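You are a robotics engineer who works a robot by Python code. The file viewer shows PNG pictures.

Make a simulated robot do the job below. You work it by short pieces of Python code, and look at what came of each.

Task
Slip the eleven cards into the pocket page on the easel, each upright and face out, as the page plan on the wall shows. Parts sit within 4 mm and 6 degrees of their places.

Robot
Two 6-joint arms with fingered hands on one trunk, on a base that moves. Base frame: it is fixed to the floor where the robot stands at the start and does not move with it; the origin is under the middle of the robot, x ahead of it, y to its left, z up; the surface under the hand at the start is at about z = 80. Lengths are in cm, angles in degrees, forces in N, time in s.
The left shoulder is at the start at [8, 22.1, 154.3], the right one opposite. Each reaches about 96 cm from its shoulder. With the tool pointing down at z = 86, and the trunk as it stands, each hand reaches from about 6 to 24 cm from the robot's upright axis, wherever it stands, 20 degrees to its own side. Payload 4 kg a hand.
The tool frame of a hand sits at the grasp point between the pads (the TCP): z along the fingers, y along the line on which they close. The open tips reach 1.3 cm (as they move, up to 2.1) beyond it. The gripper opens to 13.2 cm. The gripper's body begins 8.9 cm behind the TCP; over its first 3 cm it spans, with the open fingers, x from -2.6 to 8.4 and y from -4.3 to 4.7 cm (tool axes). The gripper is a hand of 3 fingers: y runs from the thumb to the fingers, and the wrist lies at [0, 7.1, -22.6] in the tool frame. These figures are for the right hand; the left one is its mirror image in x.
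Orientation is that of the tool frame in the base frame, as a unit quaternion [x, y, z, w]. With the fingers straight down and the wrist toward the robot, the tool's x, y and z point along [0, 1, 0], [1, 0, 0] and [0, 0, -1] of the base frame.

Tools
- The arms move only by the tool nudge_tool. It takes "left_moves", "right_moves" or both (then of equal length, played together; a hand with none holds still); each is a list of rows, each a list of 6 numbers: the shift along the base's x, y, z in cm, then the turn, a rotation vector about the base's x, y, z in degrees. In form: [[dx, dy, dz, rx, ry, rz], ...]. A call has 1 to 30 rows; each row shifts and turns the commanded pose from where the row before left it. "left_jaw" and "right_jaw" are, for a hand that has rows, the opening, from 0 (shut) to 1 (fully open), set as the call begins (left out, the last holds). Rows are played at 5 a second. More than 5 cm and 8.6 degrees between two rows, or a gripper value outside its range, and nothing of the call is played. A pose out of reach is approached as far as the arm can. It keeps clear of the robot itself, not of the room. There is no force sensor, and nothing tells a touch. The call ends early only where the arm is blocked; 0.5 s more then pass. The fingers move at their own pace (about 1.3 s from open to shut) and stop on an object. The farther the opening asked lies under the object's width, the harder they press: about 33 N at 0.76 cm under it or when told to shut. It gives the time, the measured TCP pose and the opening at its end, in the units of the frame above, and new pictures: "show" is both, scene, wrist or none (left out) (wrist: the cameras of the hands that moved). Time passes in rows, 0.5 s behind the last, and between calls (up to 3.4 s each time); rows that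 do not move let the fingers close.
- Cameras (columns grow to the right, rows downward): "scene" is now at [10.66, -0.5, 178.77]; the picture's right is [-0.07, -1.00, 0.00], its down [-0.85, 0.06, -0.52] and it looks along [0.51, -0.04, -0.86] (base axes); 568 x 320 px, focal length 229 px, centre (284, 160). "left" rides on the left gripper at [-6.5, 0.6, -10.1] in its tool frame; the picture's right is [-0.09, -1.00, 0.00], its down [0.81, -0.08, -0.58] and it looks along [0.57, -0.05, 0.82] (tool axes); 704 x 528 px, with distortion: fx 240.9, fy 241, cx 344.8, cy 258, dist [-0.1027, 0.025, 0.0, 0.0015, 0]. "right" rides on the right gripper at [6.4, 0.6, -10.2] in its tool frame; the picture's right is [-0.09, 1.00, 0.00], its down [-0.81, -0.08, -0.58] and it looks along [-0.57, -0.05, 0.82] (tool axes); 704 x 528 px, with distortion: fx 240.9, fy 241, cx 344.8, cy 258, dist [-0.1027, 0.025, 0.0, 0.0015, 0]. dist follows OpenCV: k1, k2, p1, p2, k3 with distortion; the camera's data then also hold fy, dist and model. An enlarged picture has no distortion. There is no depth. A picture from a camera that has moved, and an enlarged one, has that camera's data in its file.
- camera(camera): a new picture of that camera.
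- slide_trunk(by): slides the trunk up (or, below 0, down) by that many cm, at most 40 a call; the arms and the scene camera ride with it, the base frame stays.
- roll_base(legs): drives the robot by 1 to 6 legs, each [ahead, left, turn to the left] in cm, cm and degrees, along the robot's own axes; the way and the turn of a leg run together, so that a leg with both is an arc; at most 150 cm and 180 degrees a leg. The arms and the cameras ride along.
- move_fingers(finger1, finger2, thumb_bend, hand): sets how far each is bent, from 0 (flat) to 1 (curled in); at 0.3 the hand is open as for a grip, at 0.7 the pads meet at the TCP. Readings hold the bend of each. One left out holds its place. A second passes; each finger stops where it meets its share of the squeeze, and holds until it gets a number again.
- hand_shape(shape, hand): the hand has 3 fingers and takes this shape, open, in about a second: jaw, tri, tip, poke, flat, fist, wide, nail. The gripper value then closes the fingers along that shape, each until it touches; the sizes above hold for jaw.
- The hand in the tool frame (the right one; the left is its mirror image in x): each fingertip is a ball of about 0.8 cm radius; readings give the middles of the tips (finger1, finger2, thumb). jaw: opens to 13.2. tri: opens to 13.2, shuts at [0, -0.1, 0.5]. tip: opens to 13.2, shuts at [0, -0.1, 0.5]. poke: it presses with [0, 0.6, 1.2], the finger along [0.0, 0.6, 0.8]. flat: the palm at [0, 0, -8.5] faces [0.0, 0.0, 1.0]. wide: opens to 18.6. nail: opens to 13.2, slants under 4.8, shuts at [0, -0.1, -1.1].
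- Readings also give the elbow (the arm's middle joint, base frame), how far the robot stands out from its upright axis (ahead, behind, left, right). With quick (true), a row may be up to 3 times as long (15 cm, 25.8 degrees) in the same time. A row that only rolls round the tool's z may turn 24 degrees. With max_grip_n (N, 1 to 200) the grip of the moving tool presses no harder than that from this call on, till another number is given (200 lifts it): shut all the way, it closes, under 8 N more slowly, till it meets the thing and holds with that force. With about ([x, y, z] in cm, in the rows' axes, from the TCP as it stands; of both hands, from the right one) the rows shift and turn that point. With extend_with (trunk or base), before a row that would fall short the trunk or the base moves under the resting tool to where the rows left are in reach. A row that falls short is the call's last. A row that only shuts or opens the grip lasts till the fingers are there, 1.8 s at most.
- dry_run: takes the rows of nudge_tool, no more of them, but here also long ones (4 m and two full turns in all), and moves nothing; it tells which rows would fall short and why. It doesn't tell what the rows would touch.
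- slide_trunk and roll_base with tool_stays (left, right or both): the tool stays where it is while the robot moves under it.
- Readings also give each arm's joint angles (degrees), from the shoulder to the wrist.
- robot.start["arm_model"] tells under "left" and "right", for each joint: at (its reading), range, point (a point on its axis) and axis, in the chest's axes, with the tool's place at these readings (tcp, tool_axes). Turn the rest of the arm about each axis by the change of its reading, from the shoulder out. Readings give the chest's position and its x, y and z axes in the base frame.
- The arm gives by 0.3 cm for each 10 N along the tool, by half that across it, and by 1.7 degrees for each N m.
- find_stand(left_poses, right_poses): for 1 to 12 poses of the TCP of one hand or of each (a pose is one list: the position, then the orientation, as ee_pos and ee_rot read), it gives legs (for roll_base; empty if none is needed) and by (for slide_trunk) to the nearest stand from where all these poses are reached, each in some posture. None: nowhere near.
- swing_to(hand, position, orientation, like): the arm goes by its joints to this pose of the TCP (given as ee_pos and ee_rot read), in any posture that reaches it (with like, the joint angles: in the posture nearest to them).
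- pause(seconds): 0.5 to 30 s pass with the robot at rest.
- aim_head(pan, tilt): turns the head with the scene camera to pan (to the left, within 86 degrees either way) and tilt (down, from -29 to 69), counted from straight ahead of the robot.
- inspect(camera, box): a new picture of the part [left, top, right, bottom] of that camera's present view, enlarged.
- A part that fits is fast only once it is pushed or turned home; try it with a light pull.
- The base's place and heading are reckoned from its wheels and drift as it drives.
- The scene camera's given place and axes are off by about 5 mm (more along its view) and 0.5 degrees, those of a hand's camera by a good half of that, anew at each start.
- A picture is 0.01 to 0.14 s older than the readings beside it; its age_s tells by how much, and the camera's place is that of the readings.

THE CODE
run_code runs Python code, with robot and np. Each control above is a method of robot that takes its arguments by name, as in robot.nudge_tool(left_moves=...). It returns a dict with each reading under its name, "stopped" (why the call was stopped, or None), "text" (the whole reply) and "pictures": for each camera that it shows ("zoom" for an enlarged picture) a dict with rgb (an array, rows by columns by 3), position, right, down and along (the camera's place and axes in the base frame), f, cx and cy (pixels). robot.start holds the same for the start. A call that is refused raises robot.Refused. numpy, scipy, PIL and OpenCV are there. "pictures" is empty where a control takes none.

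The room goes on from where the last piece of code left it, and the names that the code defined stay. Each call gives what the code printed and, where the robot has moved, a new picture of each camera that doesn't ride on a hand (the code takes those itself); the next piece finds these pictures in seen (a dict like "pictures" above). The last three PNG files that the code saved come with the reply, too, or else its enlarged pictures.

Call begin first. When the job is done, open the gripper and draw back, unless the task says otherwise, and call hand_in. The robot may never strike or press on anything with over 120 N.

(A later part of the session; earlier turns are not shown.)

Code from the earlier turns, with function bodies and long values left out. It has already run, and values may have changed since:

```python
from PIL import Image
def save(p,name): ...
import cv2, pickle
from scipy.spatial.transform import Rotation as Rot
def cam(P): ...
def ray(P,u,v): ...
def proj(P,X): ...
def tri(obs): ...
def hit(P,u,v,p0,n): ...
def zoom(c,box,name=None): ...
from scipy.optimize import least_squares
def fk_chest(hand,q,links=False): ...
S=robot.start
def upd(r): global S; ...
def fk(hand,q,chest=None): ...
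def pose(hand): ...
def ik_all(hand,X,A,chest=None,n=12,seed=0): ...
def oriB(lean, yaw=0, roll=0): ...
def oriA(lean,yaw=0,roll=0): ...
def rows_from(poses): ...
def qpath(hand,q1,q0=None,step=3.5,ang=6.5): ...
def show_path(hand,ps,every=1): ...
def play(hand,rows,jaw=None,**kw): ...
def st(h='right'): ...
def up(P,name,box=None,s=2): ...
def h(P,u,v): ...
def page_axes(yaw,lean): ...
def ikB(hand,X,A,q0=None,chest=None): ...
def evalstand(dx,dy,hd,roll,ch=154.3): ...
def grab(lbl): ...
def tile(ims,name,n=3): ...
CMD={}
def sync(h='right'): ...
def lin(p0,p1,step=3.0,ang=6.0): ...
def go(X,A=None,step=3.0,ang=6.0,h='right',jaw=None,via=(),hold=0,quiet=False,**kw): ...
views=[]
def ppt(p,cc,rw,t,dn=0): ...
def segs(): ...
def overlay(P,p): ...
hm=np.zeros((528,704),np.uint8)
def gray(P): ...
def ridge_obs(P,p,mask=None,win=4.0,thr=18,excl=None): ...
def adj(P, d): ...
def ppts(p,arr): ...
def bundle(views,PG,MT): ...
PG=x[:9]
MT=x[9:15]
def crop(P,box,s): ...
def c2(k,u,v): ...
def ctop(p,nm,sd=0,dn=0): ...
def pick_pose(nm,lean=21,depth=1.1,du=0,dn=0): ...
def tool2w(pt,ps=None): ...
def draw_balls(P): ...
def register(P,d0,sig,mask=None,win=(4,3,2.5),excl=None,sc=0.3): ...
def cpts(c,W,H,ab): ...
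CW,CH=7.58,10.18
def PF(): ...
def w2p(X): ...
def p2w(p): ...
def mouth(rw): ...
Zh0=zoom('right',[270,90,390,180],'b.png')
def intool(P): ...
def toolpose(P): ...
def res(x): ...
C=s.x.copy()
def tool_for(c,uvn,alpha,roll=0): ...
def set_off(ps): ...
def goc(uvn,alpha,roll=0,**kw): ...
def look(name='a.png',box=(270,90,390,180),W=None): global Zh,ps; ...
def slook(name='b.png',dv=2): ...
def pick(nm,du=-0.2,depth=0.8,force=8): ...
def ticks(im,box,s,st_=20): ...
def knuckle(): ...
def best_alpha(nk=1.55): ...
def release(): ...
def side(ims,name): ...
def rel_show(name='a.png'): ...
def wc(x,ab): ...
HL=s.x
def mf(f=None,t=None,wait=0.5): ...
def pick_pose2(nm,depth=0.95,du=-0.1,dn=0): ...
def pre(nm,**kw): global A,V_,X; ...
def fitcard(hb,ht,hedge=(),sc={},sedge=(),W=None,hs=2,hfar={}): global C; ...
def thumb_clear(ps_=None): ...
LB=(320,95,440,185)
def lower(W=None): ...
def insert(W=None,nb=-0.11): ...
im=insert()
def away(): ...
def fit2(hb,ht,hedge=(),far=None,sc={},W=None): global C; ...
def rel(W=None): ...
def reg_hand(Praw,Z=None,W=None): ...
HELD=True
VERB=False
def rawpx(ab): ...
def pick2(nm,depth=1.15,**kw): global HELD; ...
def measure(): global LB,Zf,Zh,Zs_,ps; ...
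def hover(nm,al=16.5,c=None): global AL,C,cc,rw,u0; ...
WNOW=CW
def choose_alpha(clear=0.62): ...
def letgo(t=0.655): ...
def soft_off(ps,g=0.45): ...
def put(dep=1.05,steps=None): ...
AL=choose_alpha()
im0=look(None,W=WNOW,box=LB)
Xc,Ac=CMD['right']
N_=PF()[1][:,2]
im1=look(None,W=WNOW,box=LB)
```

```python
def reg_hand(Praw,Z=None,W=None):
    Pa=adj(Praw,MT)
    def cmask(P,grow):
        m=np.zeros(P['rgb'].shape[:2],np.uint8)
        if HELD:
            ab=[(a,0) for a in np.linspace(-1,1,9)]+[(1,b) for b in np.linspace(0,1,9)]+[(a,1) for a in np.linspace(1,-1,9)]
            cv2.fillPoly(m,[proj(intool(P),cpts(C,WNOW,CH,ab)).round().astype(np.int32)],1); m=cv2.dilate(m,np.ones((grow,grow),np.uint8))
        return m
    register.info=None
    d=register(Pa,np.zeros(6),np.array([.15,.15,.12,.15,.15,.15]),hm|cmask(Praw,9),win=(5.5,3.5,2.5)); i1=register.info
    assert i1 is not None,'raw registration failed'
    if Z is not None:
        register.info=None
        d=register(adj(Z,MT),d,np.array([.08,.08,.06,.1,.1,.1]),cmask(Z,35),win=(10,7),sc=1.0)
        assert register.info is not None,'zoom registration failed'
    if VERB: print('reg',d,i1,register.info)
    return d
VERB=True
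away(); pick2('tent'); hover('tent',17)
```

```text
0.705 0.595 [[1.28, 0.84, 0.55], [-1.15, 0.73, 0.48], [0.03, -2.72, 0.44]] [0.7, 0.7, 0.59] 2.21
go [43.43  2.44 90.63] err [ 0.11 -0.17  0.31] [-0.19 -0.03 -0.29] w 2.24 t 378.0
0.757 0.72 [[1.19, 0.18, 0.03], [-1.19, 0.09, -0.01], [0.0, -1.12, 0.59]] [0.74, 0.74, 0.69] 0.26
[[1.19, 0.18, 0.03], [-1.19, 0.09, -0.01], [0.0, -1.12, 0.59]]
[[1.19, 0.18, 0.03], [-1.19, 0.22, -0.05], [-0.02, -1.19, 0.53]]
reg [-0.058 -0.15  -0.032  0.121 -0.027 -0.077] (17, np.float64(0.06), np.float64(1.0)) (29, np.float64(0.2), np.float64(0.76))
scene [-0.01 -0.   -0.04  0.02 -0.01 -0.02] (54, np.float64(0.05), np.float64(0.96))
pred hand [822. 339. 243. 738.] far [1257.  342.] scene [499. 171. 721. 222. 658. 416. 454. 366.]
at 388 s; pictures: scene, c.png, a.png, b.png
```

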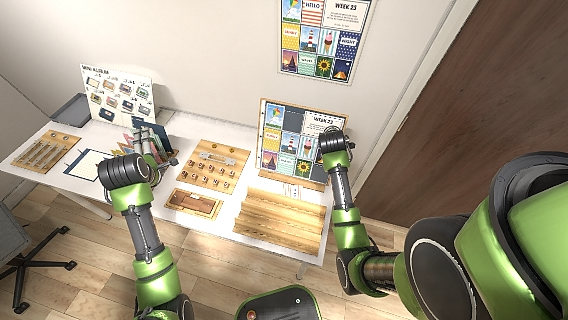

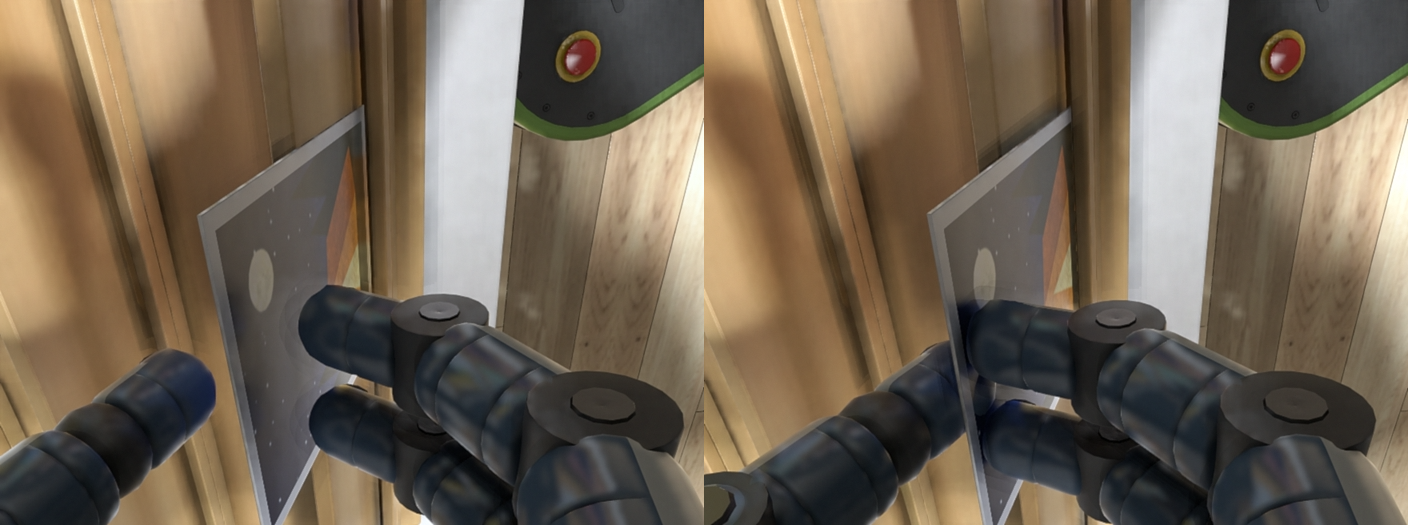

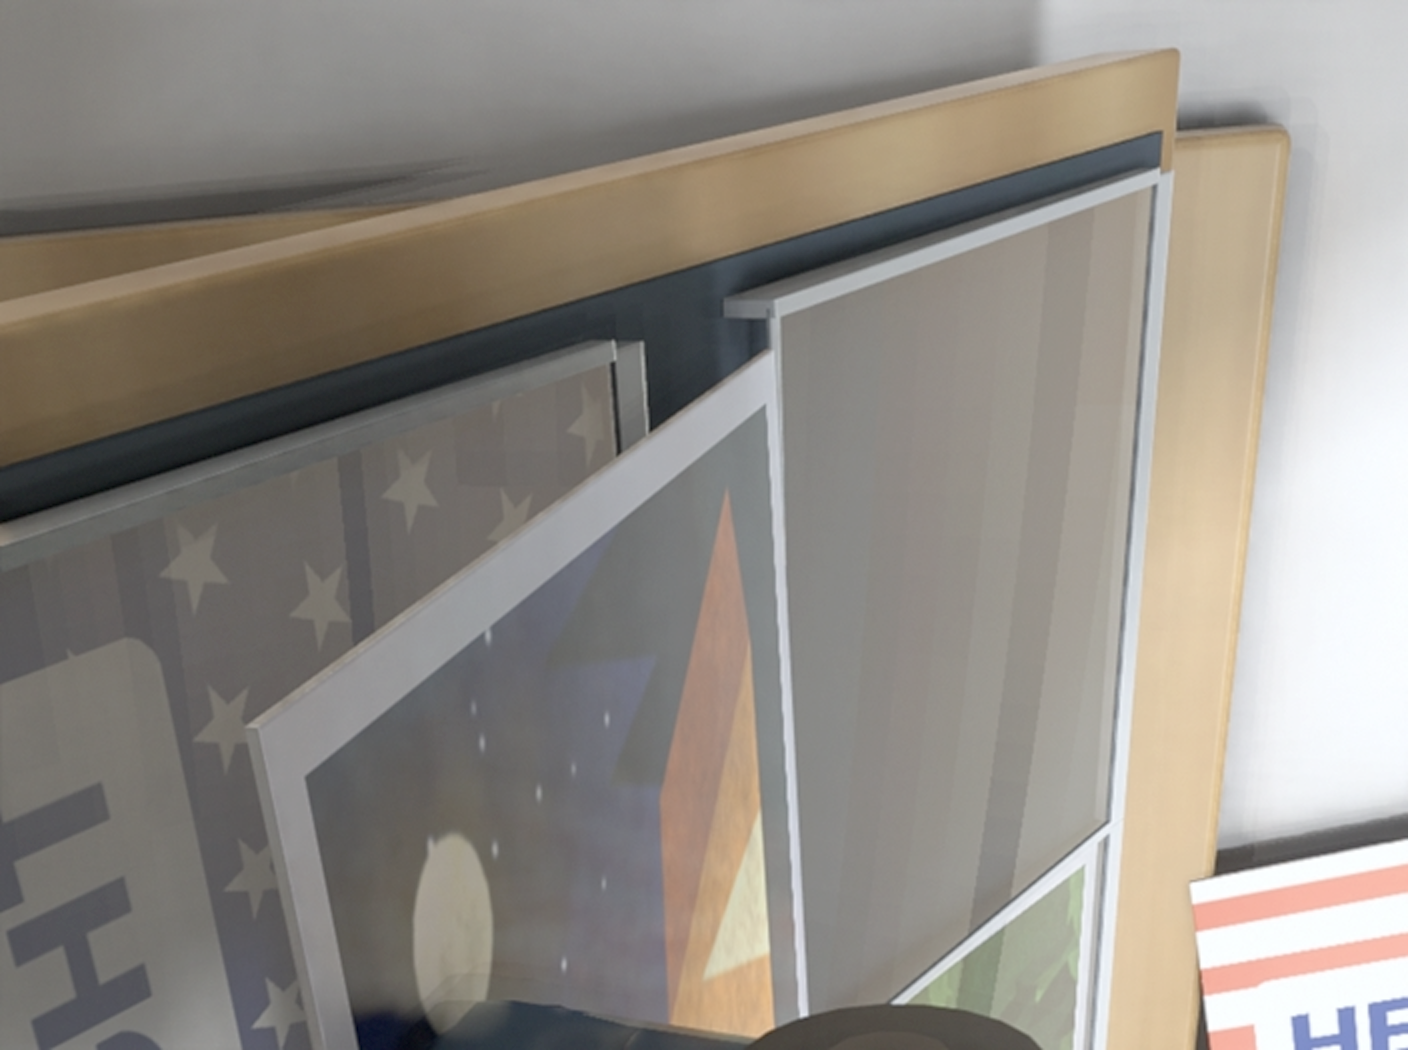

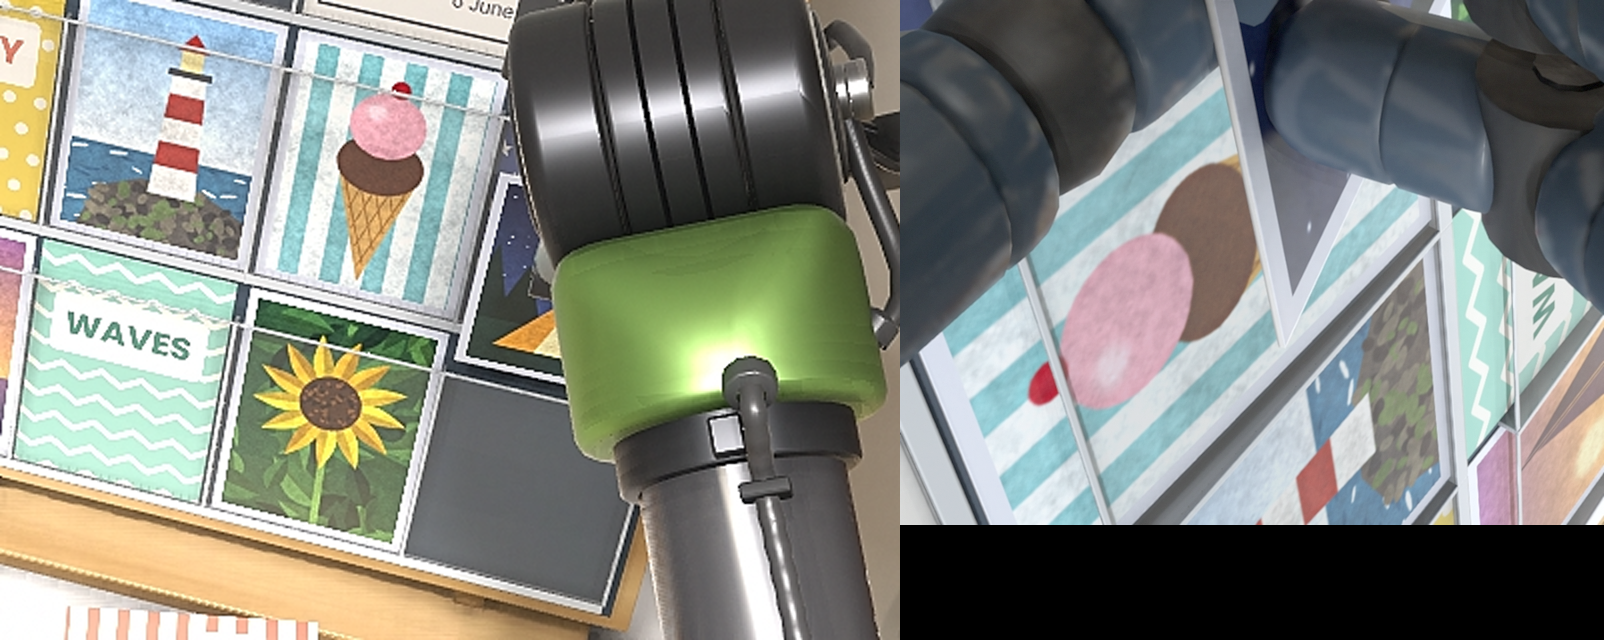

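```python
segs0=segs
def segs():
    return segs0()+[('l',[(cc_,rw_,TB) for cc_ in np.arange(.1,4,.1) if abs(cc_-round(cc_))>.05]) for rw_ in range(3)]
TB=-0.015
segs_all=segs
for P in [adj(v,MT) for v in views[:5]]+[adj(Zh0,MT)]:
    segs=segs0; zoomed=P.get('dist') is None
    d=register(P,np.zeros(6),np.array([.15,.15,.15,.15,.15,.15]),None if zoomed else hm,win=(16,9,7) if zoomed else (3,2.5),sc=1 if zoomed else .3); Q=adj(P,d); segs=segs_all
    ob=[o for o in ridge_obs(Q,PG,None if zoomed else hm,win=8 if zoomed else 4) if o[0][2]==TB]
    ts=[]
    for a,u,n,w,k in ob:
        p0,p1=proj(Q,ppts(PG,[(a[0],a[1],0),(a[0],a[1],.01)])); ts.append(.01*((u-p0)@n)/((p1-p0)@n))
    print(len(ob),np.percentile(ts,[25,50,75]).round(4))
```

```text
65 [-0.041 -0.036 -0.034]
65 [-0.035 -0.032 -0.029]
59 [-0.035 -0.03  -0.022]
33 [-0.038 -0.035 -0.035]
41 [-0.04  -0.038 -0.036]
31 [-0.098 -0.096 -0.072]
at 388 s; pictures: none, as the robot has not moved
```

```python
TB=-0.031
measure()
fit2((774,348),(253,728),[('T',316,1040),('B',806,1005)],(1283,348),{'TL':(503,173),'BL':(454,358)})
AL=choose_alpha(); print(AL); put(dep=1.0)
```

```text
reg [-0.074 -0.159  0.004  0.098 -0.046 -0.143] (21, np.float64(0.05), np.float64(1.0)) (33, np.float64(0.42), np.float64(0.7))
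scene [-0.01  0.01 -0.01  0.04  0.   -0.03] (79, np.float64(0.21), np.float64(0.92))
pred hand [822. 339. 243. 738.] far [1257.  342.] scene [499. 172. 720. 223. 658. 416. 454. 367.]
C [ -0.003   2.506   8.781 -18.808   0.161  -1.471] res [-0.4 -0.1 -0.3 -0.1 -1.5  1.4 -0.1  1.5 -0.8  0.5 -0.7 -0.3]
card L,R [-3.683  1.189  1.346  3.893  1.192  1.095]
17.0
reg [-0.074 -0.128  0.014 -0.018 -0.126 -0.044] (20, np.float64(0.1), np.float64(1.0)) (24, np.float64(0.11), np.float64(1.0))
card L,R [-3.754  0.412  0.102  3.826  0.402  0.134]
reg [-0.114 -0.049  0.071  0.062 -0.065 -0.083] (20, np.float64(0.07), np.float64(1.0)) (20, np.float64(0.16), np.float64(1.0))
card L,R [-3.745 -0.088  0.118  3.835 -0.099  0.14 ]
reg [-0.114 -0.076  0.005  0.075 -0.053 -0.072] (21, np.float64(0.05), np.float64(1.0)) (21, np.float64(0.06), np.float64(0.95))
card L,R [-3.798 -0.229  0.024  3.782 -0.216 -0.027]
reg [-0.056 -0.065 -0.059  0.085 -0.008 -0.04 ] (22, np.float64(0.1), np.float64(1.0)) (20, np.float64(0.06), np.float64(1.0))
card L,R [-3.858 -0.539 -0.211  3.722 -0.553 -0.199]
reg [-0.157 -0.088 -0.086  0.042 -0.031 -0.   ] (18, np.float64(0.05), np.float64(1.0)) (20, np.float64(0.1), np.float64(1.0))
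card L,R [-3.811 -0.883 -0.059  3.769 -0.898 -0.04 ]
reg [-0.18   0.089 -0.085  0.022 -0.027 -0.02 ] (22, np.float64(0.12), np.float64(1.0)) (21, np.float64(0.1), np.float64(1.0))
card L,R [-3.829 -0.92  -0.059  3.751 -0.939 -0.04 ]
reg [-0.061  0.009 -0.052  0.041 -0.013 -0.015] (24, np.float64(0.08), np.float64(1.0)) (21, np.float64(0.11), np.float64(1.0))
card L,R [-3.85  -0.996 -0.164  3.73  -0.977 -0.202]
thumb clear [0.62 0.62 0.62 0.61 0.61 1.11 1.02 1.03] [[1.19, 0.18, 0.03], [-1.19, 0.22, -0.05], [-0.02, -1.19, 0.53]]
at 395 s; pictures: scene, a.png, b.png
```

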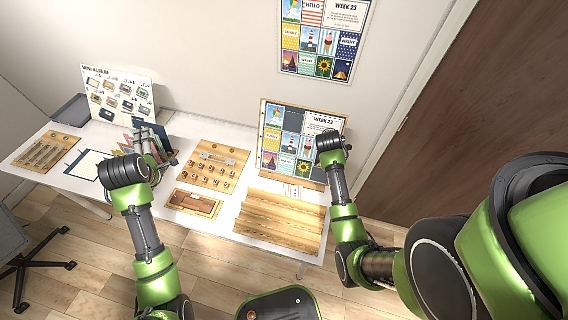

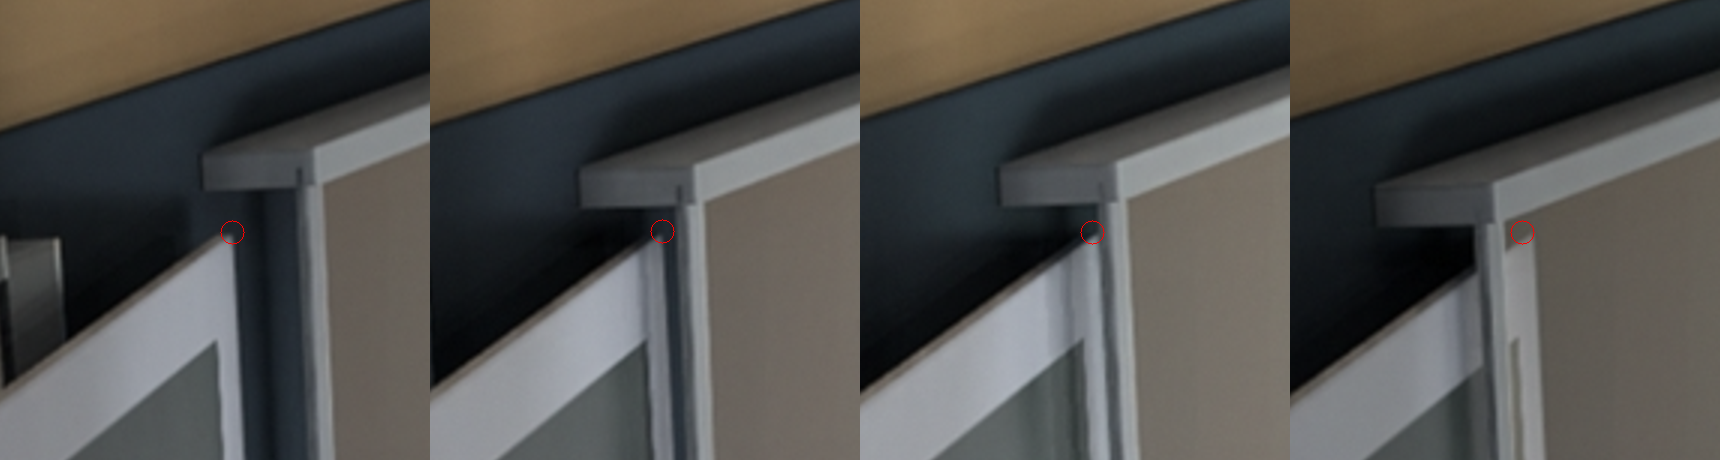

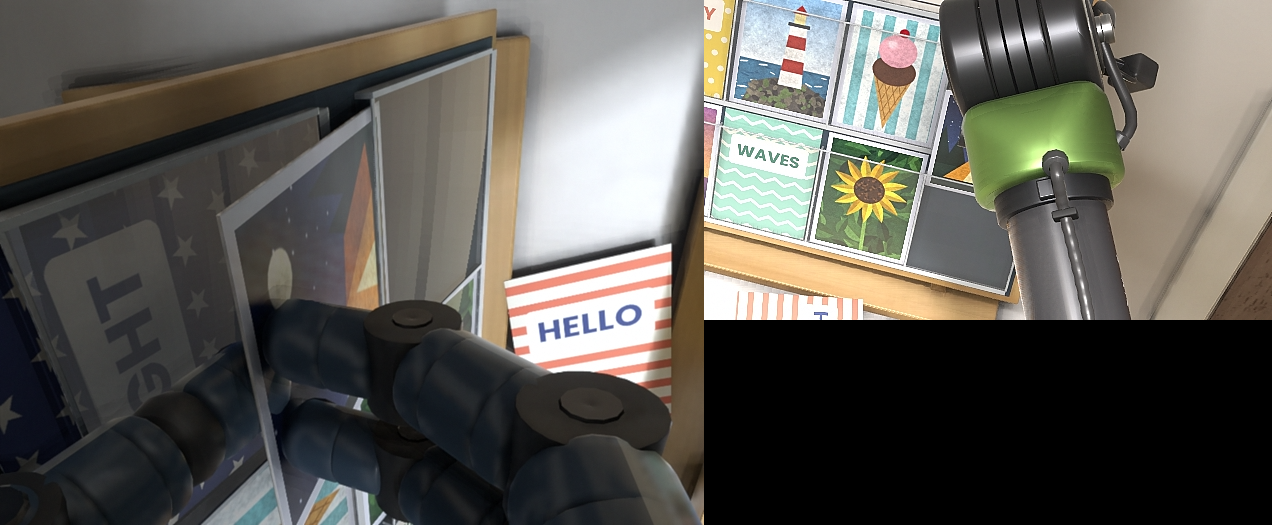

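```python
letgo(0.662)
```

```text
None 0.662 [[1.14, 0.13, -0.04], [-1.22, 0.08, 0.04], [0.05, -1.6, 0.34]] [0.74, 0.74, 0.66] 0.59
thumb clear [0.39 0.4  0.41 0.42 0.43 0.95 0.87 0.88]
at 397 s; pictures: scene, a.png
```

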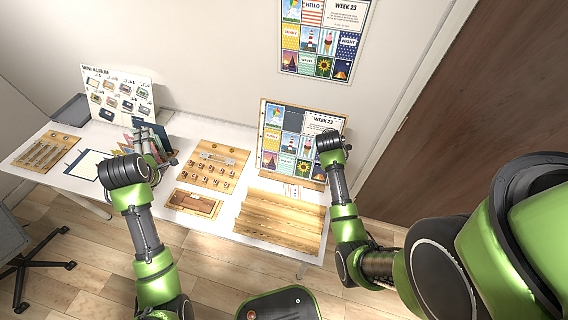

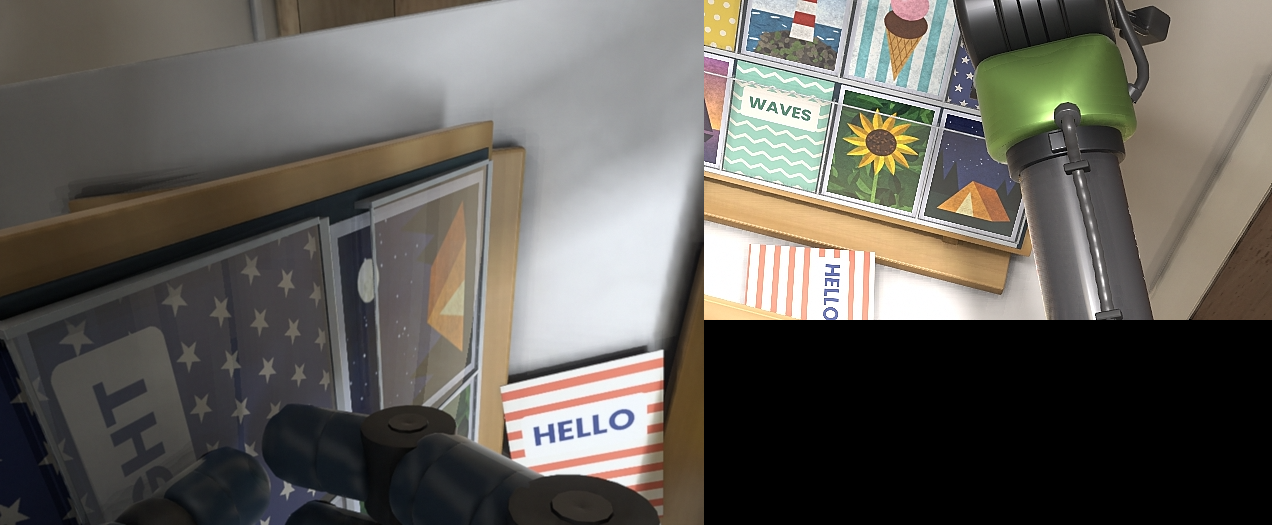

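```python
HELD=False; VERB=False; segs=segs0
away(); go([64,-14,104],oriB(0,-2),hold=2)
E1=adj(robot.camera(camera='right')['pictures']['right'],MT); E1z=adj(zoom('right',[230,20,470,200]),MT); up(E1z,'a.png')
Rh=Rot.from_rotvec(HL[3:]).as_matrix(); yawH=np.degrees(np.arctan2(Rh[1,1],Rh[0,1])); print('top dir',yawH)
Ag=oriB(0,yawH); print(Ag)
def pinch_ori(d,phi=20):
    # card lies flat, face up; d = horizontal direction from its top edge to its bottom edge
    z=np.array([d[0],d[1],0.]); y=np.array([0,0,1.]); Ac=np.c_[np.cross(y,z),y,z]
    return Ac@Rot.from_euler('x',-phi,degrees=True).as_matrix().T
Ap=pinch_ori([0.035,0.999]); print(Ap)
cp=np.array(S['chest position']); print(cp)
for dz in (0,-10,-15,-20,-25):
    ch=cp+[0,0,dz]
    print(dz,'grip',ik_all('right',np.array([63.5,-3.8,81.6]),Ag,ch,n=6)[:1],'\n   lay',ik_all('right',np.array([63.3,-20,81.2]),oriB(0,-92),ch,n=6)[:1],'\n   pinch',ik_all('right',np.array([63.3,-24,81]),Ap,ch,n=8)[:2])
```

```text
go [ 63.91 -14.15 104.38] err [-0.09 -0.15  0.38] [ 0.    0.16 -0.11] w 0.51 t 399.3
top dir -80.38433350424138
[[-0.986 -0.167  0.   ]
 [-0.167  0.986  0.   ]
 [ 0.     0.    -1.   ]]
[[-0.999  0.012  0.033]
 [ 0.035  0.342  0.939]
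 [ 0.     0.94  -0.342]]
[  5.64 -13.95 154.29]
0 grip [(17.6, array([-11.3,  36.3,  19.6, 145.7,  80.8, 133.4]))] 
   lay [(25.8, array([  6. ,  15. ,  54.8, -35.8, -89.2, -58.7]))] 
   pinch []
-10 grip [(10.5, array([ -11.3,   22.5,   62.1,  -35. , -104.5,  -62.7]))] 
   lay [(10.2, array([  6. ,   9.6,  79.5, 142.7, 104.8, 109.7]))] 
   pinch [(30.4, array([  46.5,    9.5,   65.3,   28.8,  -84.6, -111.2])), (12.8, array([  46.5,    9.5,   65.3, -151.2,   84.6,   68.7]))]
-15 grip [(3.2, array([ -11.3,   21.3,   72.2,  -36.7, -111.8,  -68.3]))] 
   lay [(3.5, array([   6. ,    9.2,   88.4,  -39. , -111.5,  -75.8]))] 
   pinch [(22.1, array([  46.5,    6.9,   77.3,   28.7,  -92.9, -106.7])), (12.7, array([  46.5,    6.9,   77.2, -151.3,   92.9,   73.3]))]
-20 grip [(-3.3, array([ -11.3,   21.5,   80.2,  -39.1, -118.3,  -73.8]))] 
   lay [(-2.7, array([   6. ,   10. ,   95.8,  -41.4, -117.7,  -81.6]))] 
   pinch [(14.5, array([  46.5,    5.9,   87. ,   29.2, -100.5, -102.5])), (13.2, array([  46.5,    5.9,   87. , -150.8,  100.5,   77.5]))]
-25 grip [(-9.2, array([ -11.3,   22.8,   86.7,  -42.2, -124.2,  -79.7]))] 
   lay [(-8.6, array([   6. ,   11.7,  102. ,  -44.6, -123.6,  -87.9]))] 
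   pinch [(7.3, array([  46.4,    6. ,   95.2,   30.2, -107.7,  -98.2])), (7.3, array([  46.5,    6. ,   95.2, -149.8,  107.7,   81.7]))]
at 399 s; pictures: scene, a.png
```

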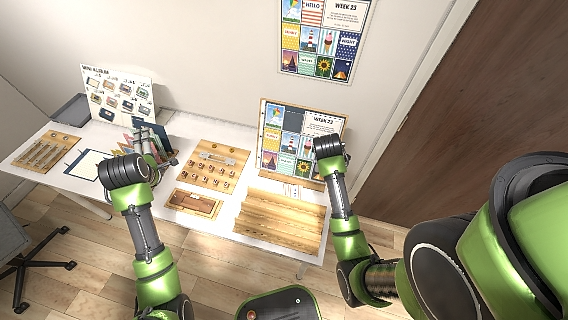

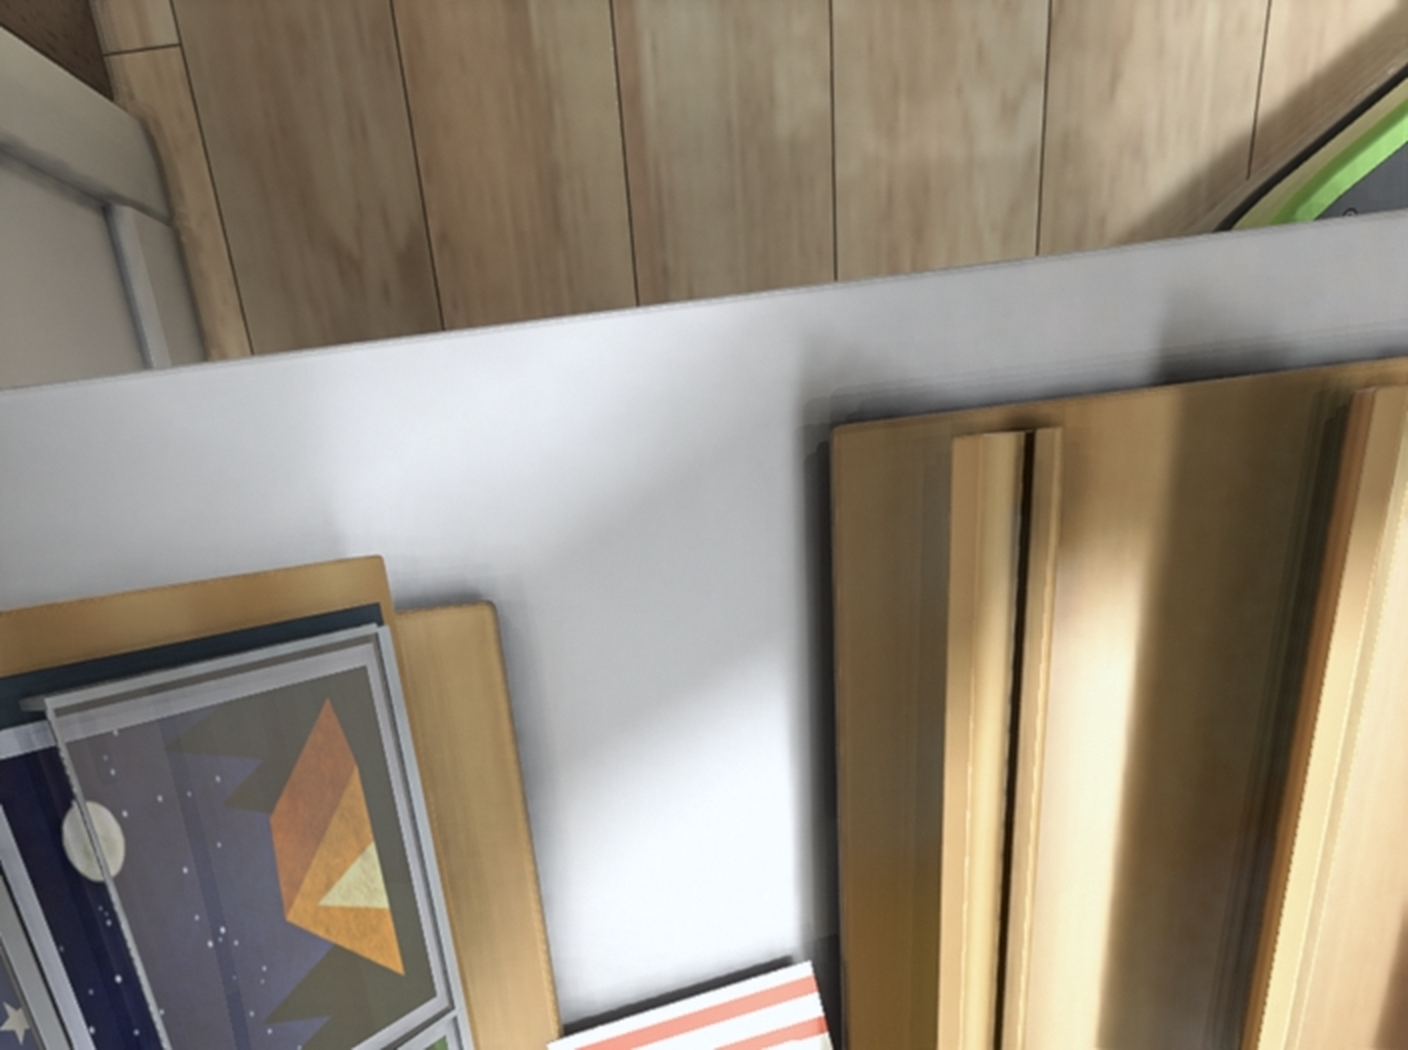

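```python
def hz(u,v,z): return hit(*h(E1z,u,v),[0,0,z],[0,0,1]).round(2)
print('table edge',hz(250,354,80),hz(640,306,80),hz(1040,256,80)); print('easel base corner',hz(495,602,81.2),hz(555,1030,81.2),'rack corner',hz(834,427,81),hz(842,1040,81),'rail top',hz(953,438,87.4),hz(940,1040,87.4))
print('card',hz(810,962,81.19),hz(549,1043,81.4))
go([62,-8,112],oriB(0,-2))
r=upd(robot.slide_trunk(by=-8)); print(r['text']); sync('right'); sync('left')
upd(robot.hand_shape(shape='jaw',hand='right'))
Hc=HL[:3].copy()
go([Hc[0]-3,Hc[1],100],Ag,jaw=0.89,via=[(np.array([59,-5,104.]),Ag)],max_grip_n=8)
go([Hc[0],Hc[1],88],Ag,step=2,hold=2); print(S['right_fingertips'],S['right_joint angles'])
G1=adj(robot.camera(camera='right')['pictures']['right'],MT); im=draw_balls(G1)
for ab in [(-1,1),(1,1),(1,0),(-1,0)]:
    u,v=proj(G1,wc(HL,ab))[0]; cv2.circle(im,(int(round(u)),int(round(v))),2,(0,255,0),-1)
Image.fromarray(cv2.resize(im,None,fx=2,fy=2,interpolation=cv2.INTER_CUBIC)).save('a.png')
```

```text
table edge [ 71.75 -23.92  80.  ] [ 63.19 -23.6   80.  ] [ 54.72 -23.3   80.  ]
easel base corner [ 67.29 -18.74  81.2 ] [67.84 -8.47 81.2 ] rack corner [ 59.3  -20.96  81.  ] [59.89 -7.05 81.  ] rail top [ 57.89 -20.42  87.4 ] [58.23 -9.31 87.4 ]
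card [60.64 -9.44 81.19] [68.05 -8.2  81.4 ]
go [ 61.93  -8.26 112.37] err [-0.07 -0.26  0.37] [-0.16  0.16 -0.11] w 0.51 t 400.7
clock: 402.4
left_ee_pos: [47.79, 39.4, 111.22]
left_ee_rot: [0.394, 0.736, 0.486, 0.26]
left_gripper_width: 13.19
left_shape: jaw
left_bend: [0.3, 0.3, 0.3]
left_fingertips: [[-1.17, 7.43, 0.49], [1.21, 7.38, 0.5], [0.01, -7.55, 0.39]]
left_joint angles: [4.9, 4.8, 0.0, 121.7, -0.2, -99.4, 0.2]
left_elbow: [7.72, 12.89, 109.35]
right_ee_pos: [62.01, -8.08, 104.51]
right_ee_rot: [-0.694, 0.72, 0.001, -0.002]
right_gripper_width: 0.51
right_shape: fingers
right_bend: [0.74, 0.74, 0.67]
right_fingertips: [[1.14, 0.13, -0.04], [-1.22, 0.08, 0.04], [0.05, -1.6, 0.34]]
right_joint angles: [-6.0, 7.7, 0.0, 119.1, -22.5, -92.6, -151.5]
right_elbow: [30.45, -24.77, 109.81]
trunk travel left (down, up): [-71.6, 12.4]
robot x, y, heading: [5.41, -14.13, 28.6]
stands out: [67.2, 29.0, 29.9, 29.9]
chest position: [5.7, -13.87, 146.31]
chest axes: [[0.8792, 0.4764, -0.0021], [-0.4765, 0.8792, -0.0001], [0.0018, 0.0011, 1.0]]
head pan, tilt: [-14.9, 55.0]
Traceback (most recent call last):
  File "code83", line 9, in <module>
    go([Hc[0]-3,Hc[1],100],Ag,jaw=0.89,via=[(np.array([59,-5,104.]),Ag)],max_grip_n=8)
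    ~~^^^^^^^^^^^^^^^^^^^^^^^^^^^^^^^^^^^^^^^^^^^^^^^^^^^^^^^^^^^^^^^^^^^^^^^^^^^^^^^^
  File "code20", line 14, in go
    assert cst<1e-3 and mg>1.5,('unreachable',Xp,q,mg,cst)
           ^^^^^^^^^^^^^^^^^^^
AssertionError: ('unreachable', array([ 60.29 ,  -6.32 , 104.219]), array([ -12.684,   14.201,    0.   ,  109.452,  -44.604, -114.102, -114.563]), np.float64(0.8979934693181661), np.float64(1.1693066971948326e-27))
at 403 s; pictures: scene
```

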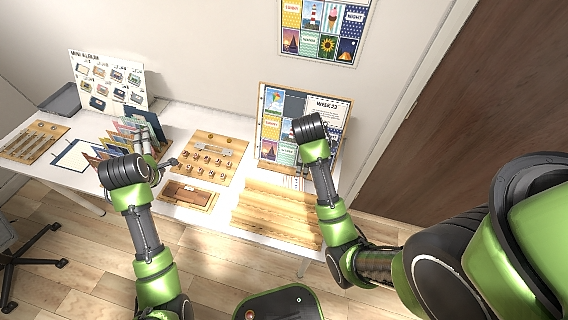

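```python
r=upd(robot.slide_trunk(by=4)); sync('right'); sync('left')
go([60,-5,93.5],oriB(0,-2),jaw=0.3,max_grip_n=8)
go([Hc[0]-1,Hc[1],93],Ag)
go([Hc[0],Hc[1],88],Ag,step=1.5,jaw=0.89,hold=5); print(S['right_fingertips'],S['right_joint angles'])
G1=adj(robot.camera(camera='right')['pictures']['right'],MT); im=draw_balls(G1)
for ab in [(-1,1),(1,1),(1,0),(-1,0)]:
    u,v=proj(G1,wc(HL,ab))[0]; cv2.circle(im,(int(round(u)),int(round(v))),2,(0,255,0),-1)
Image.fromarray(cv2.resize(im,None,fx=2,fy=2,interpolation=cv2.INTER_CUBIC)).save('a.png')
```

```text
go [59.83 -4.91 93.44] err [-0.17  0.09 -0.06] [-0.25 -0.24 -0.11] w 4.11 t 406.6
go [62.3  -3.62 93.01] err [-0.25  0.16  0.01] [-0.25  0.21  0.02] w 4.01 t 409.8
go [63.62 -3.92 87.9 ] err [ 0.07 -0.14 -0.1 ] [-0.1  -0.24  0.03] w 11.79 t 411.7
[[1.24, 6.64, 0.59], [-1.22, 6.71, 0.62], [0.0, -6.78, 0.36]] [-11.6, 21.1, 0.0, 65.2, -35.5, -105.9, -63.3]
at 412 s; pictures: scene, a.png
```

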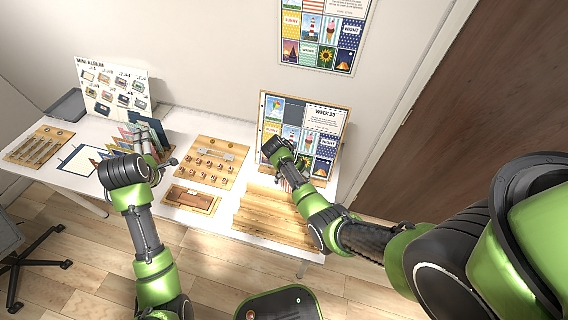

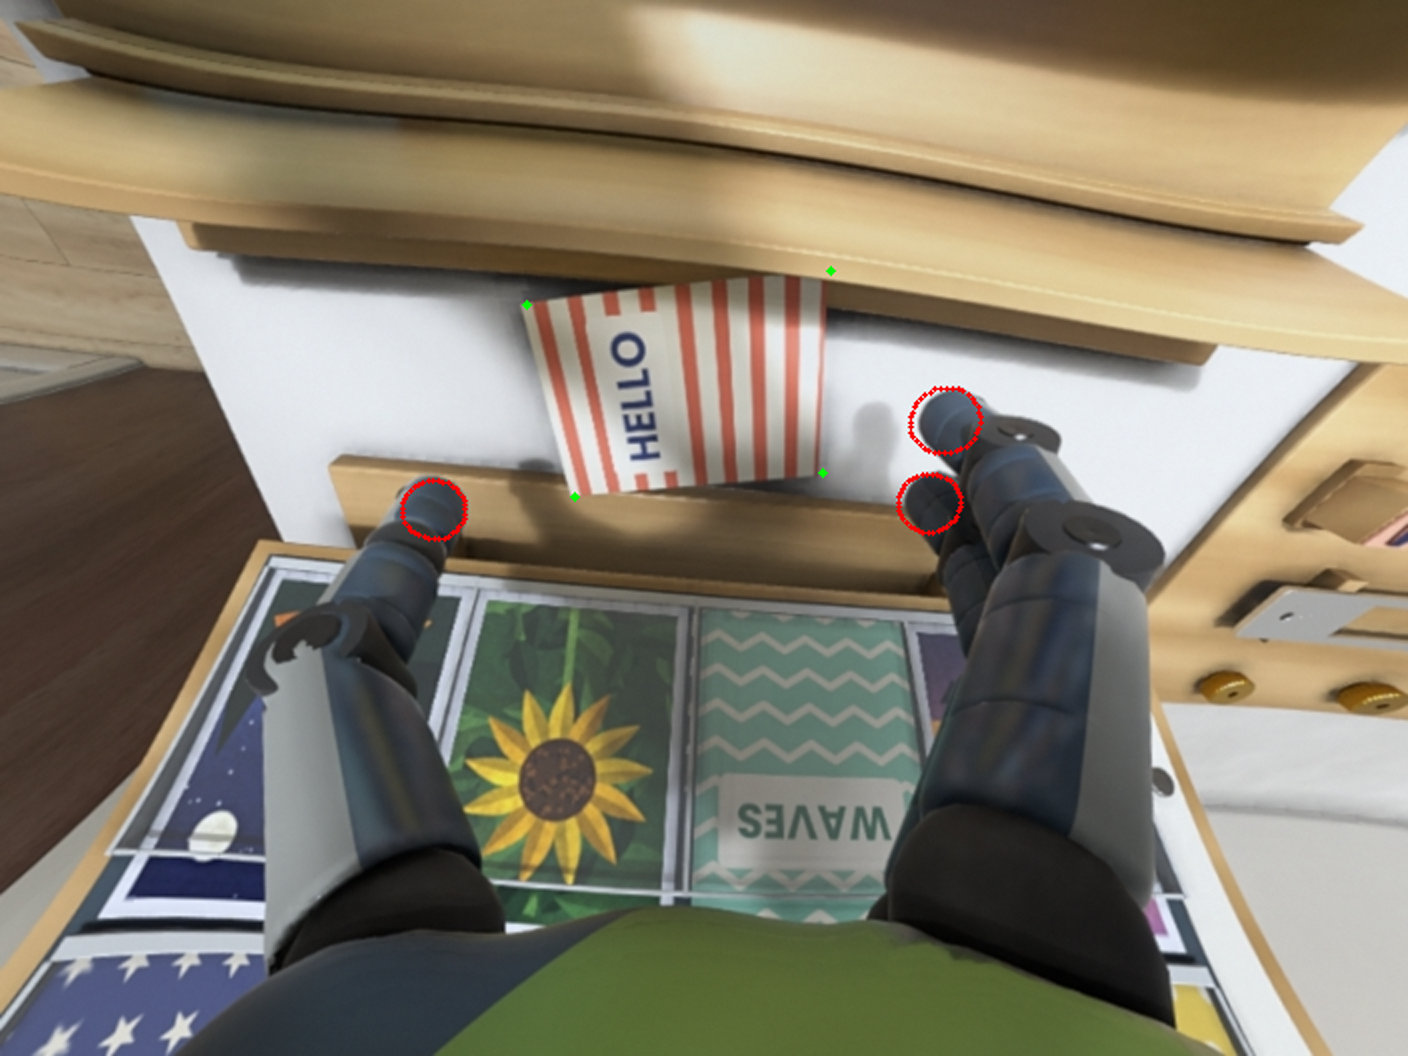

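```python
go([Hc[0],Hc[1],83.6],Ag,step=1,hold=2)
G2=zoom('right',[200,100,520,340]); up(G2,'a.png'); G2a=adj(G2,MT)
print([(proj(G2a,wc(HL,ab))[0]*2+.5).round() for ab in [(-1,1),(1,1),(1,0),(-1,0)]])
```

```text
go [63.4  -3.79 83.49] err [-0.15 -0.01 -0.11] [-0.1  -0.24  0.03] w 11.79 t 413.4
[array([347., 797.]), array([189., 326.]), array([1017.,  237.]), array([961., 743.])]
at 413 s; pictures: scene, a.png
```

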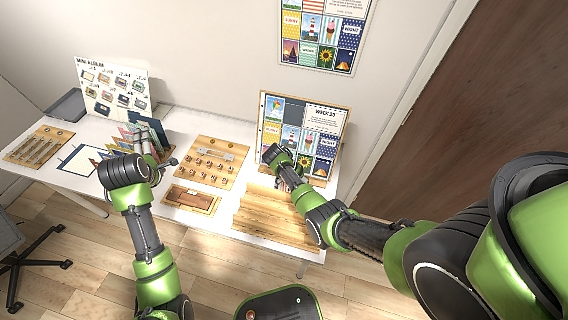

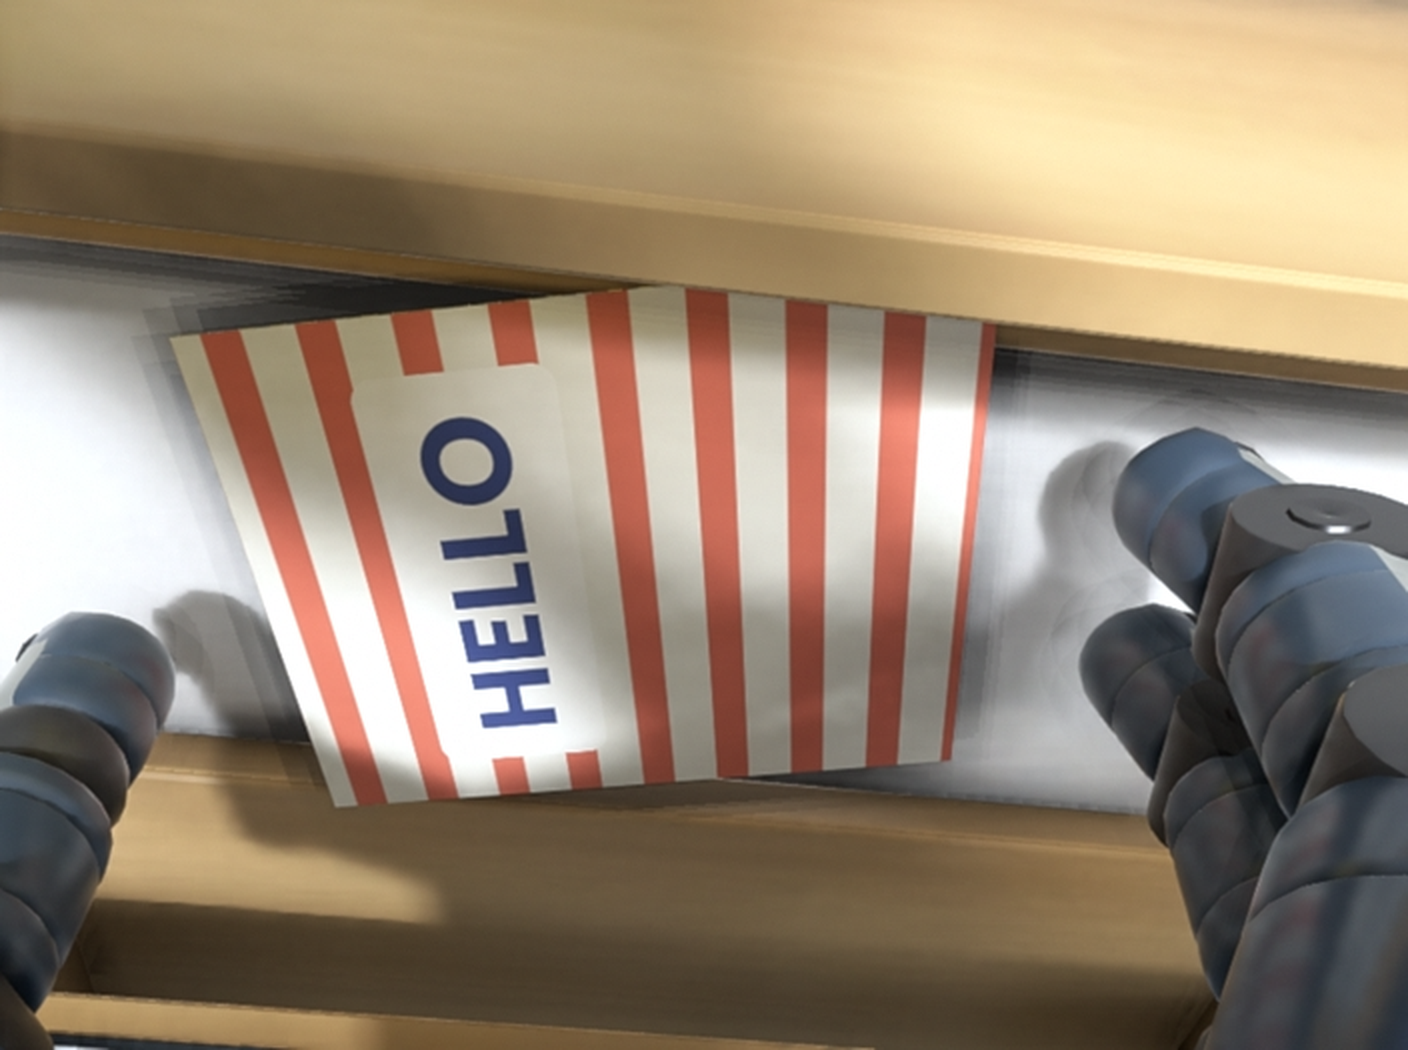

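```python
def pnp_flat(P,corners,edges,x0):
    T=intool(P); key={'TL':(-1,1),'TR':(1,1),'BR':(1,0),'BL':(-1,0)}; E={'T':[(-1,1),(1,1)],'B':[(-1,0),(1,0)],'L':[(-1,0),(-1,1)],'R':[(1,0),(1,1)]}
    def res(x):
        out=[proj(T,wc(x,key[k]))[0]-h(T,*v)[1:] for k,v in corners.items()]
        for k,u,v in edges:
            _,u,v=h(T,u,v); a,b=[proj(T,wc(x,ab))[0] for ab in E[k]]; t=(b-a)/np.linalg.norm(b-a); out.append([t[0]*(v-a[1])-t[1]*(u-a[0])])
        return np.concatenate(out)
    s=least_squares(res,x0); print(s.fun.round(1))
    for k in key: print(k,wc(s.x,key[k]))
    return s.x
HT=pnp_flat(G2,{'TL':(334,806),'TR':(170,338),'BL':(950,759)},[('R',660,285),('B',995,325)],[0,0,2.4,np.pi,0,0]); print(HT)
```

```text
[-0.2 -0.1 -0.1 -0.3  0.5 -0.2  0.6  0.3]
TL [-4.066 -5.274  2.206]
TR [ 3.511 -5.297  2.424]
BR [3.541 4.883 2.458]
BL [-4.036  4.906  2.241]
[-0.263 -0.196  2.332  3.145 -0.005  0.045]
at 413 s; pictures: none, as the robot has not moved
```

```python
Xc,Ac=CMD['right']; Xg=Xc+Ac@[-0.26,-0.15,1.92]
go(Xg+[0,0,1.0],Ac,step=.5,quiet=True); go(Xg,Ac,step=.35,hold=2)
i0=zoom('right',[170,110,560,380])['rgb']
upd(robot.nudge_tool(right_moves=[[0]*6]*8,right_jaw=0.70,max_grip_n=4)); print(S['right_gripper_width'],S['right_fingertips'])
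G3=zoom('right',[170,110,560,380]); tile([i0,G3['rgb']],'a.png',2)
```

```text
go [63.7  -3.77 81.66] err [-0.13  0.12 -0.02] [-0.1  -0.24  0.03] w 11.79 t 415.3
8.71 [[1.21, 5.31, 0.49], [-1.17, 5.22, 0.55], [0.06, -5.23, 0.37]]
at 418 s; pictures: scene, a.png
```

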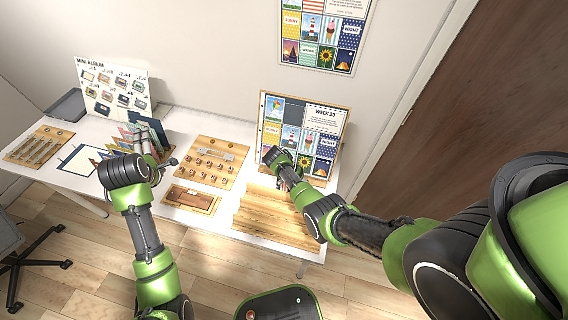

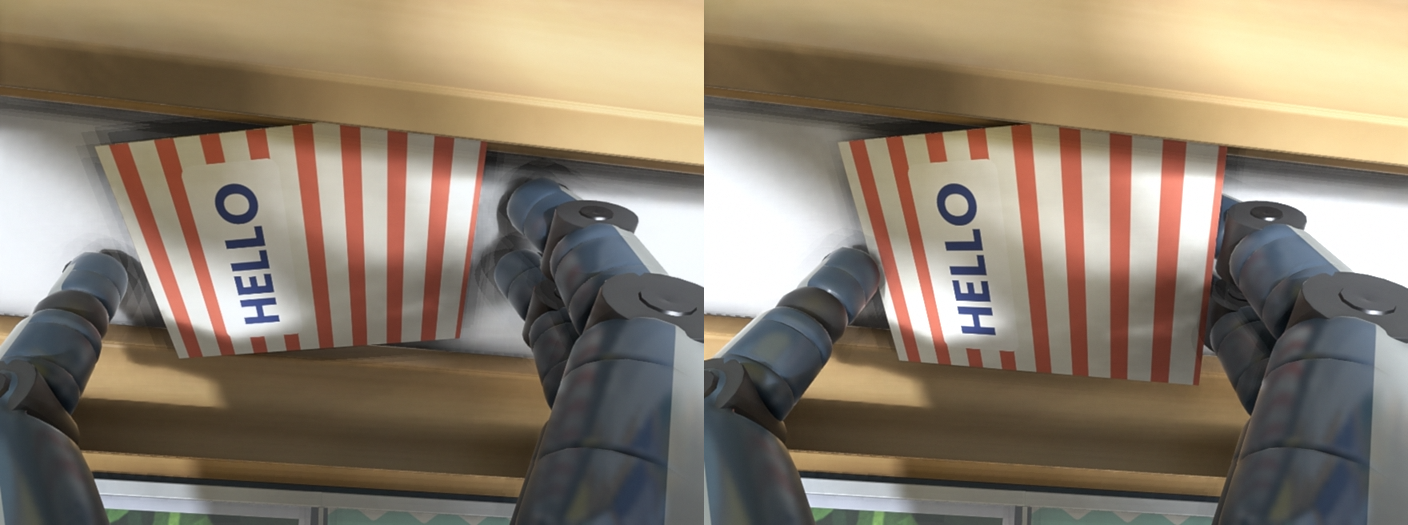

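```python
G3=zoom('right',[200,110,520,350]); up(G3,'a.png'); print(S['right_bend'])
```

```text
[0.43, 0.43, 0.44]
at 418 s; pictures: a.png
```

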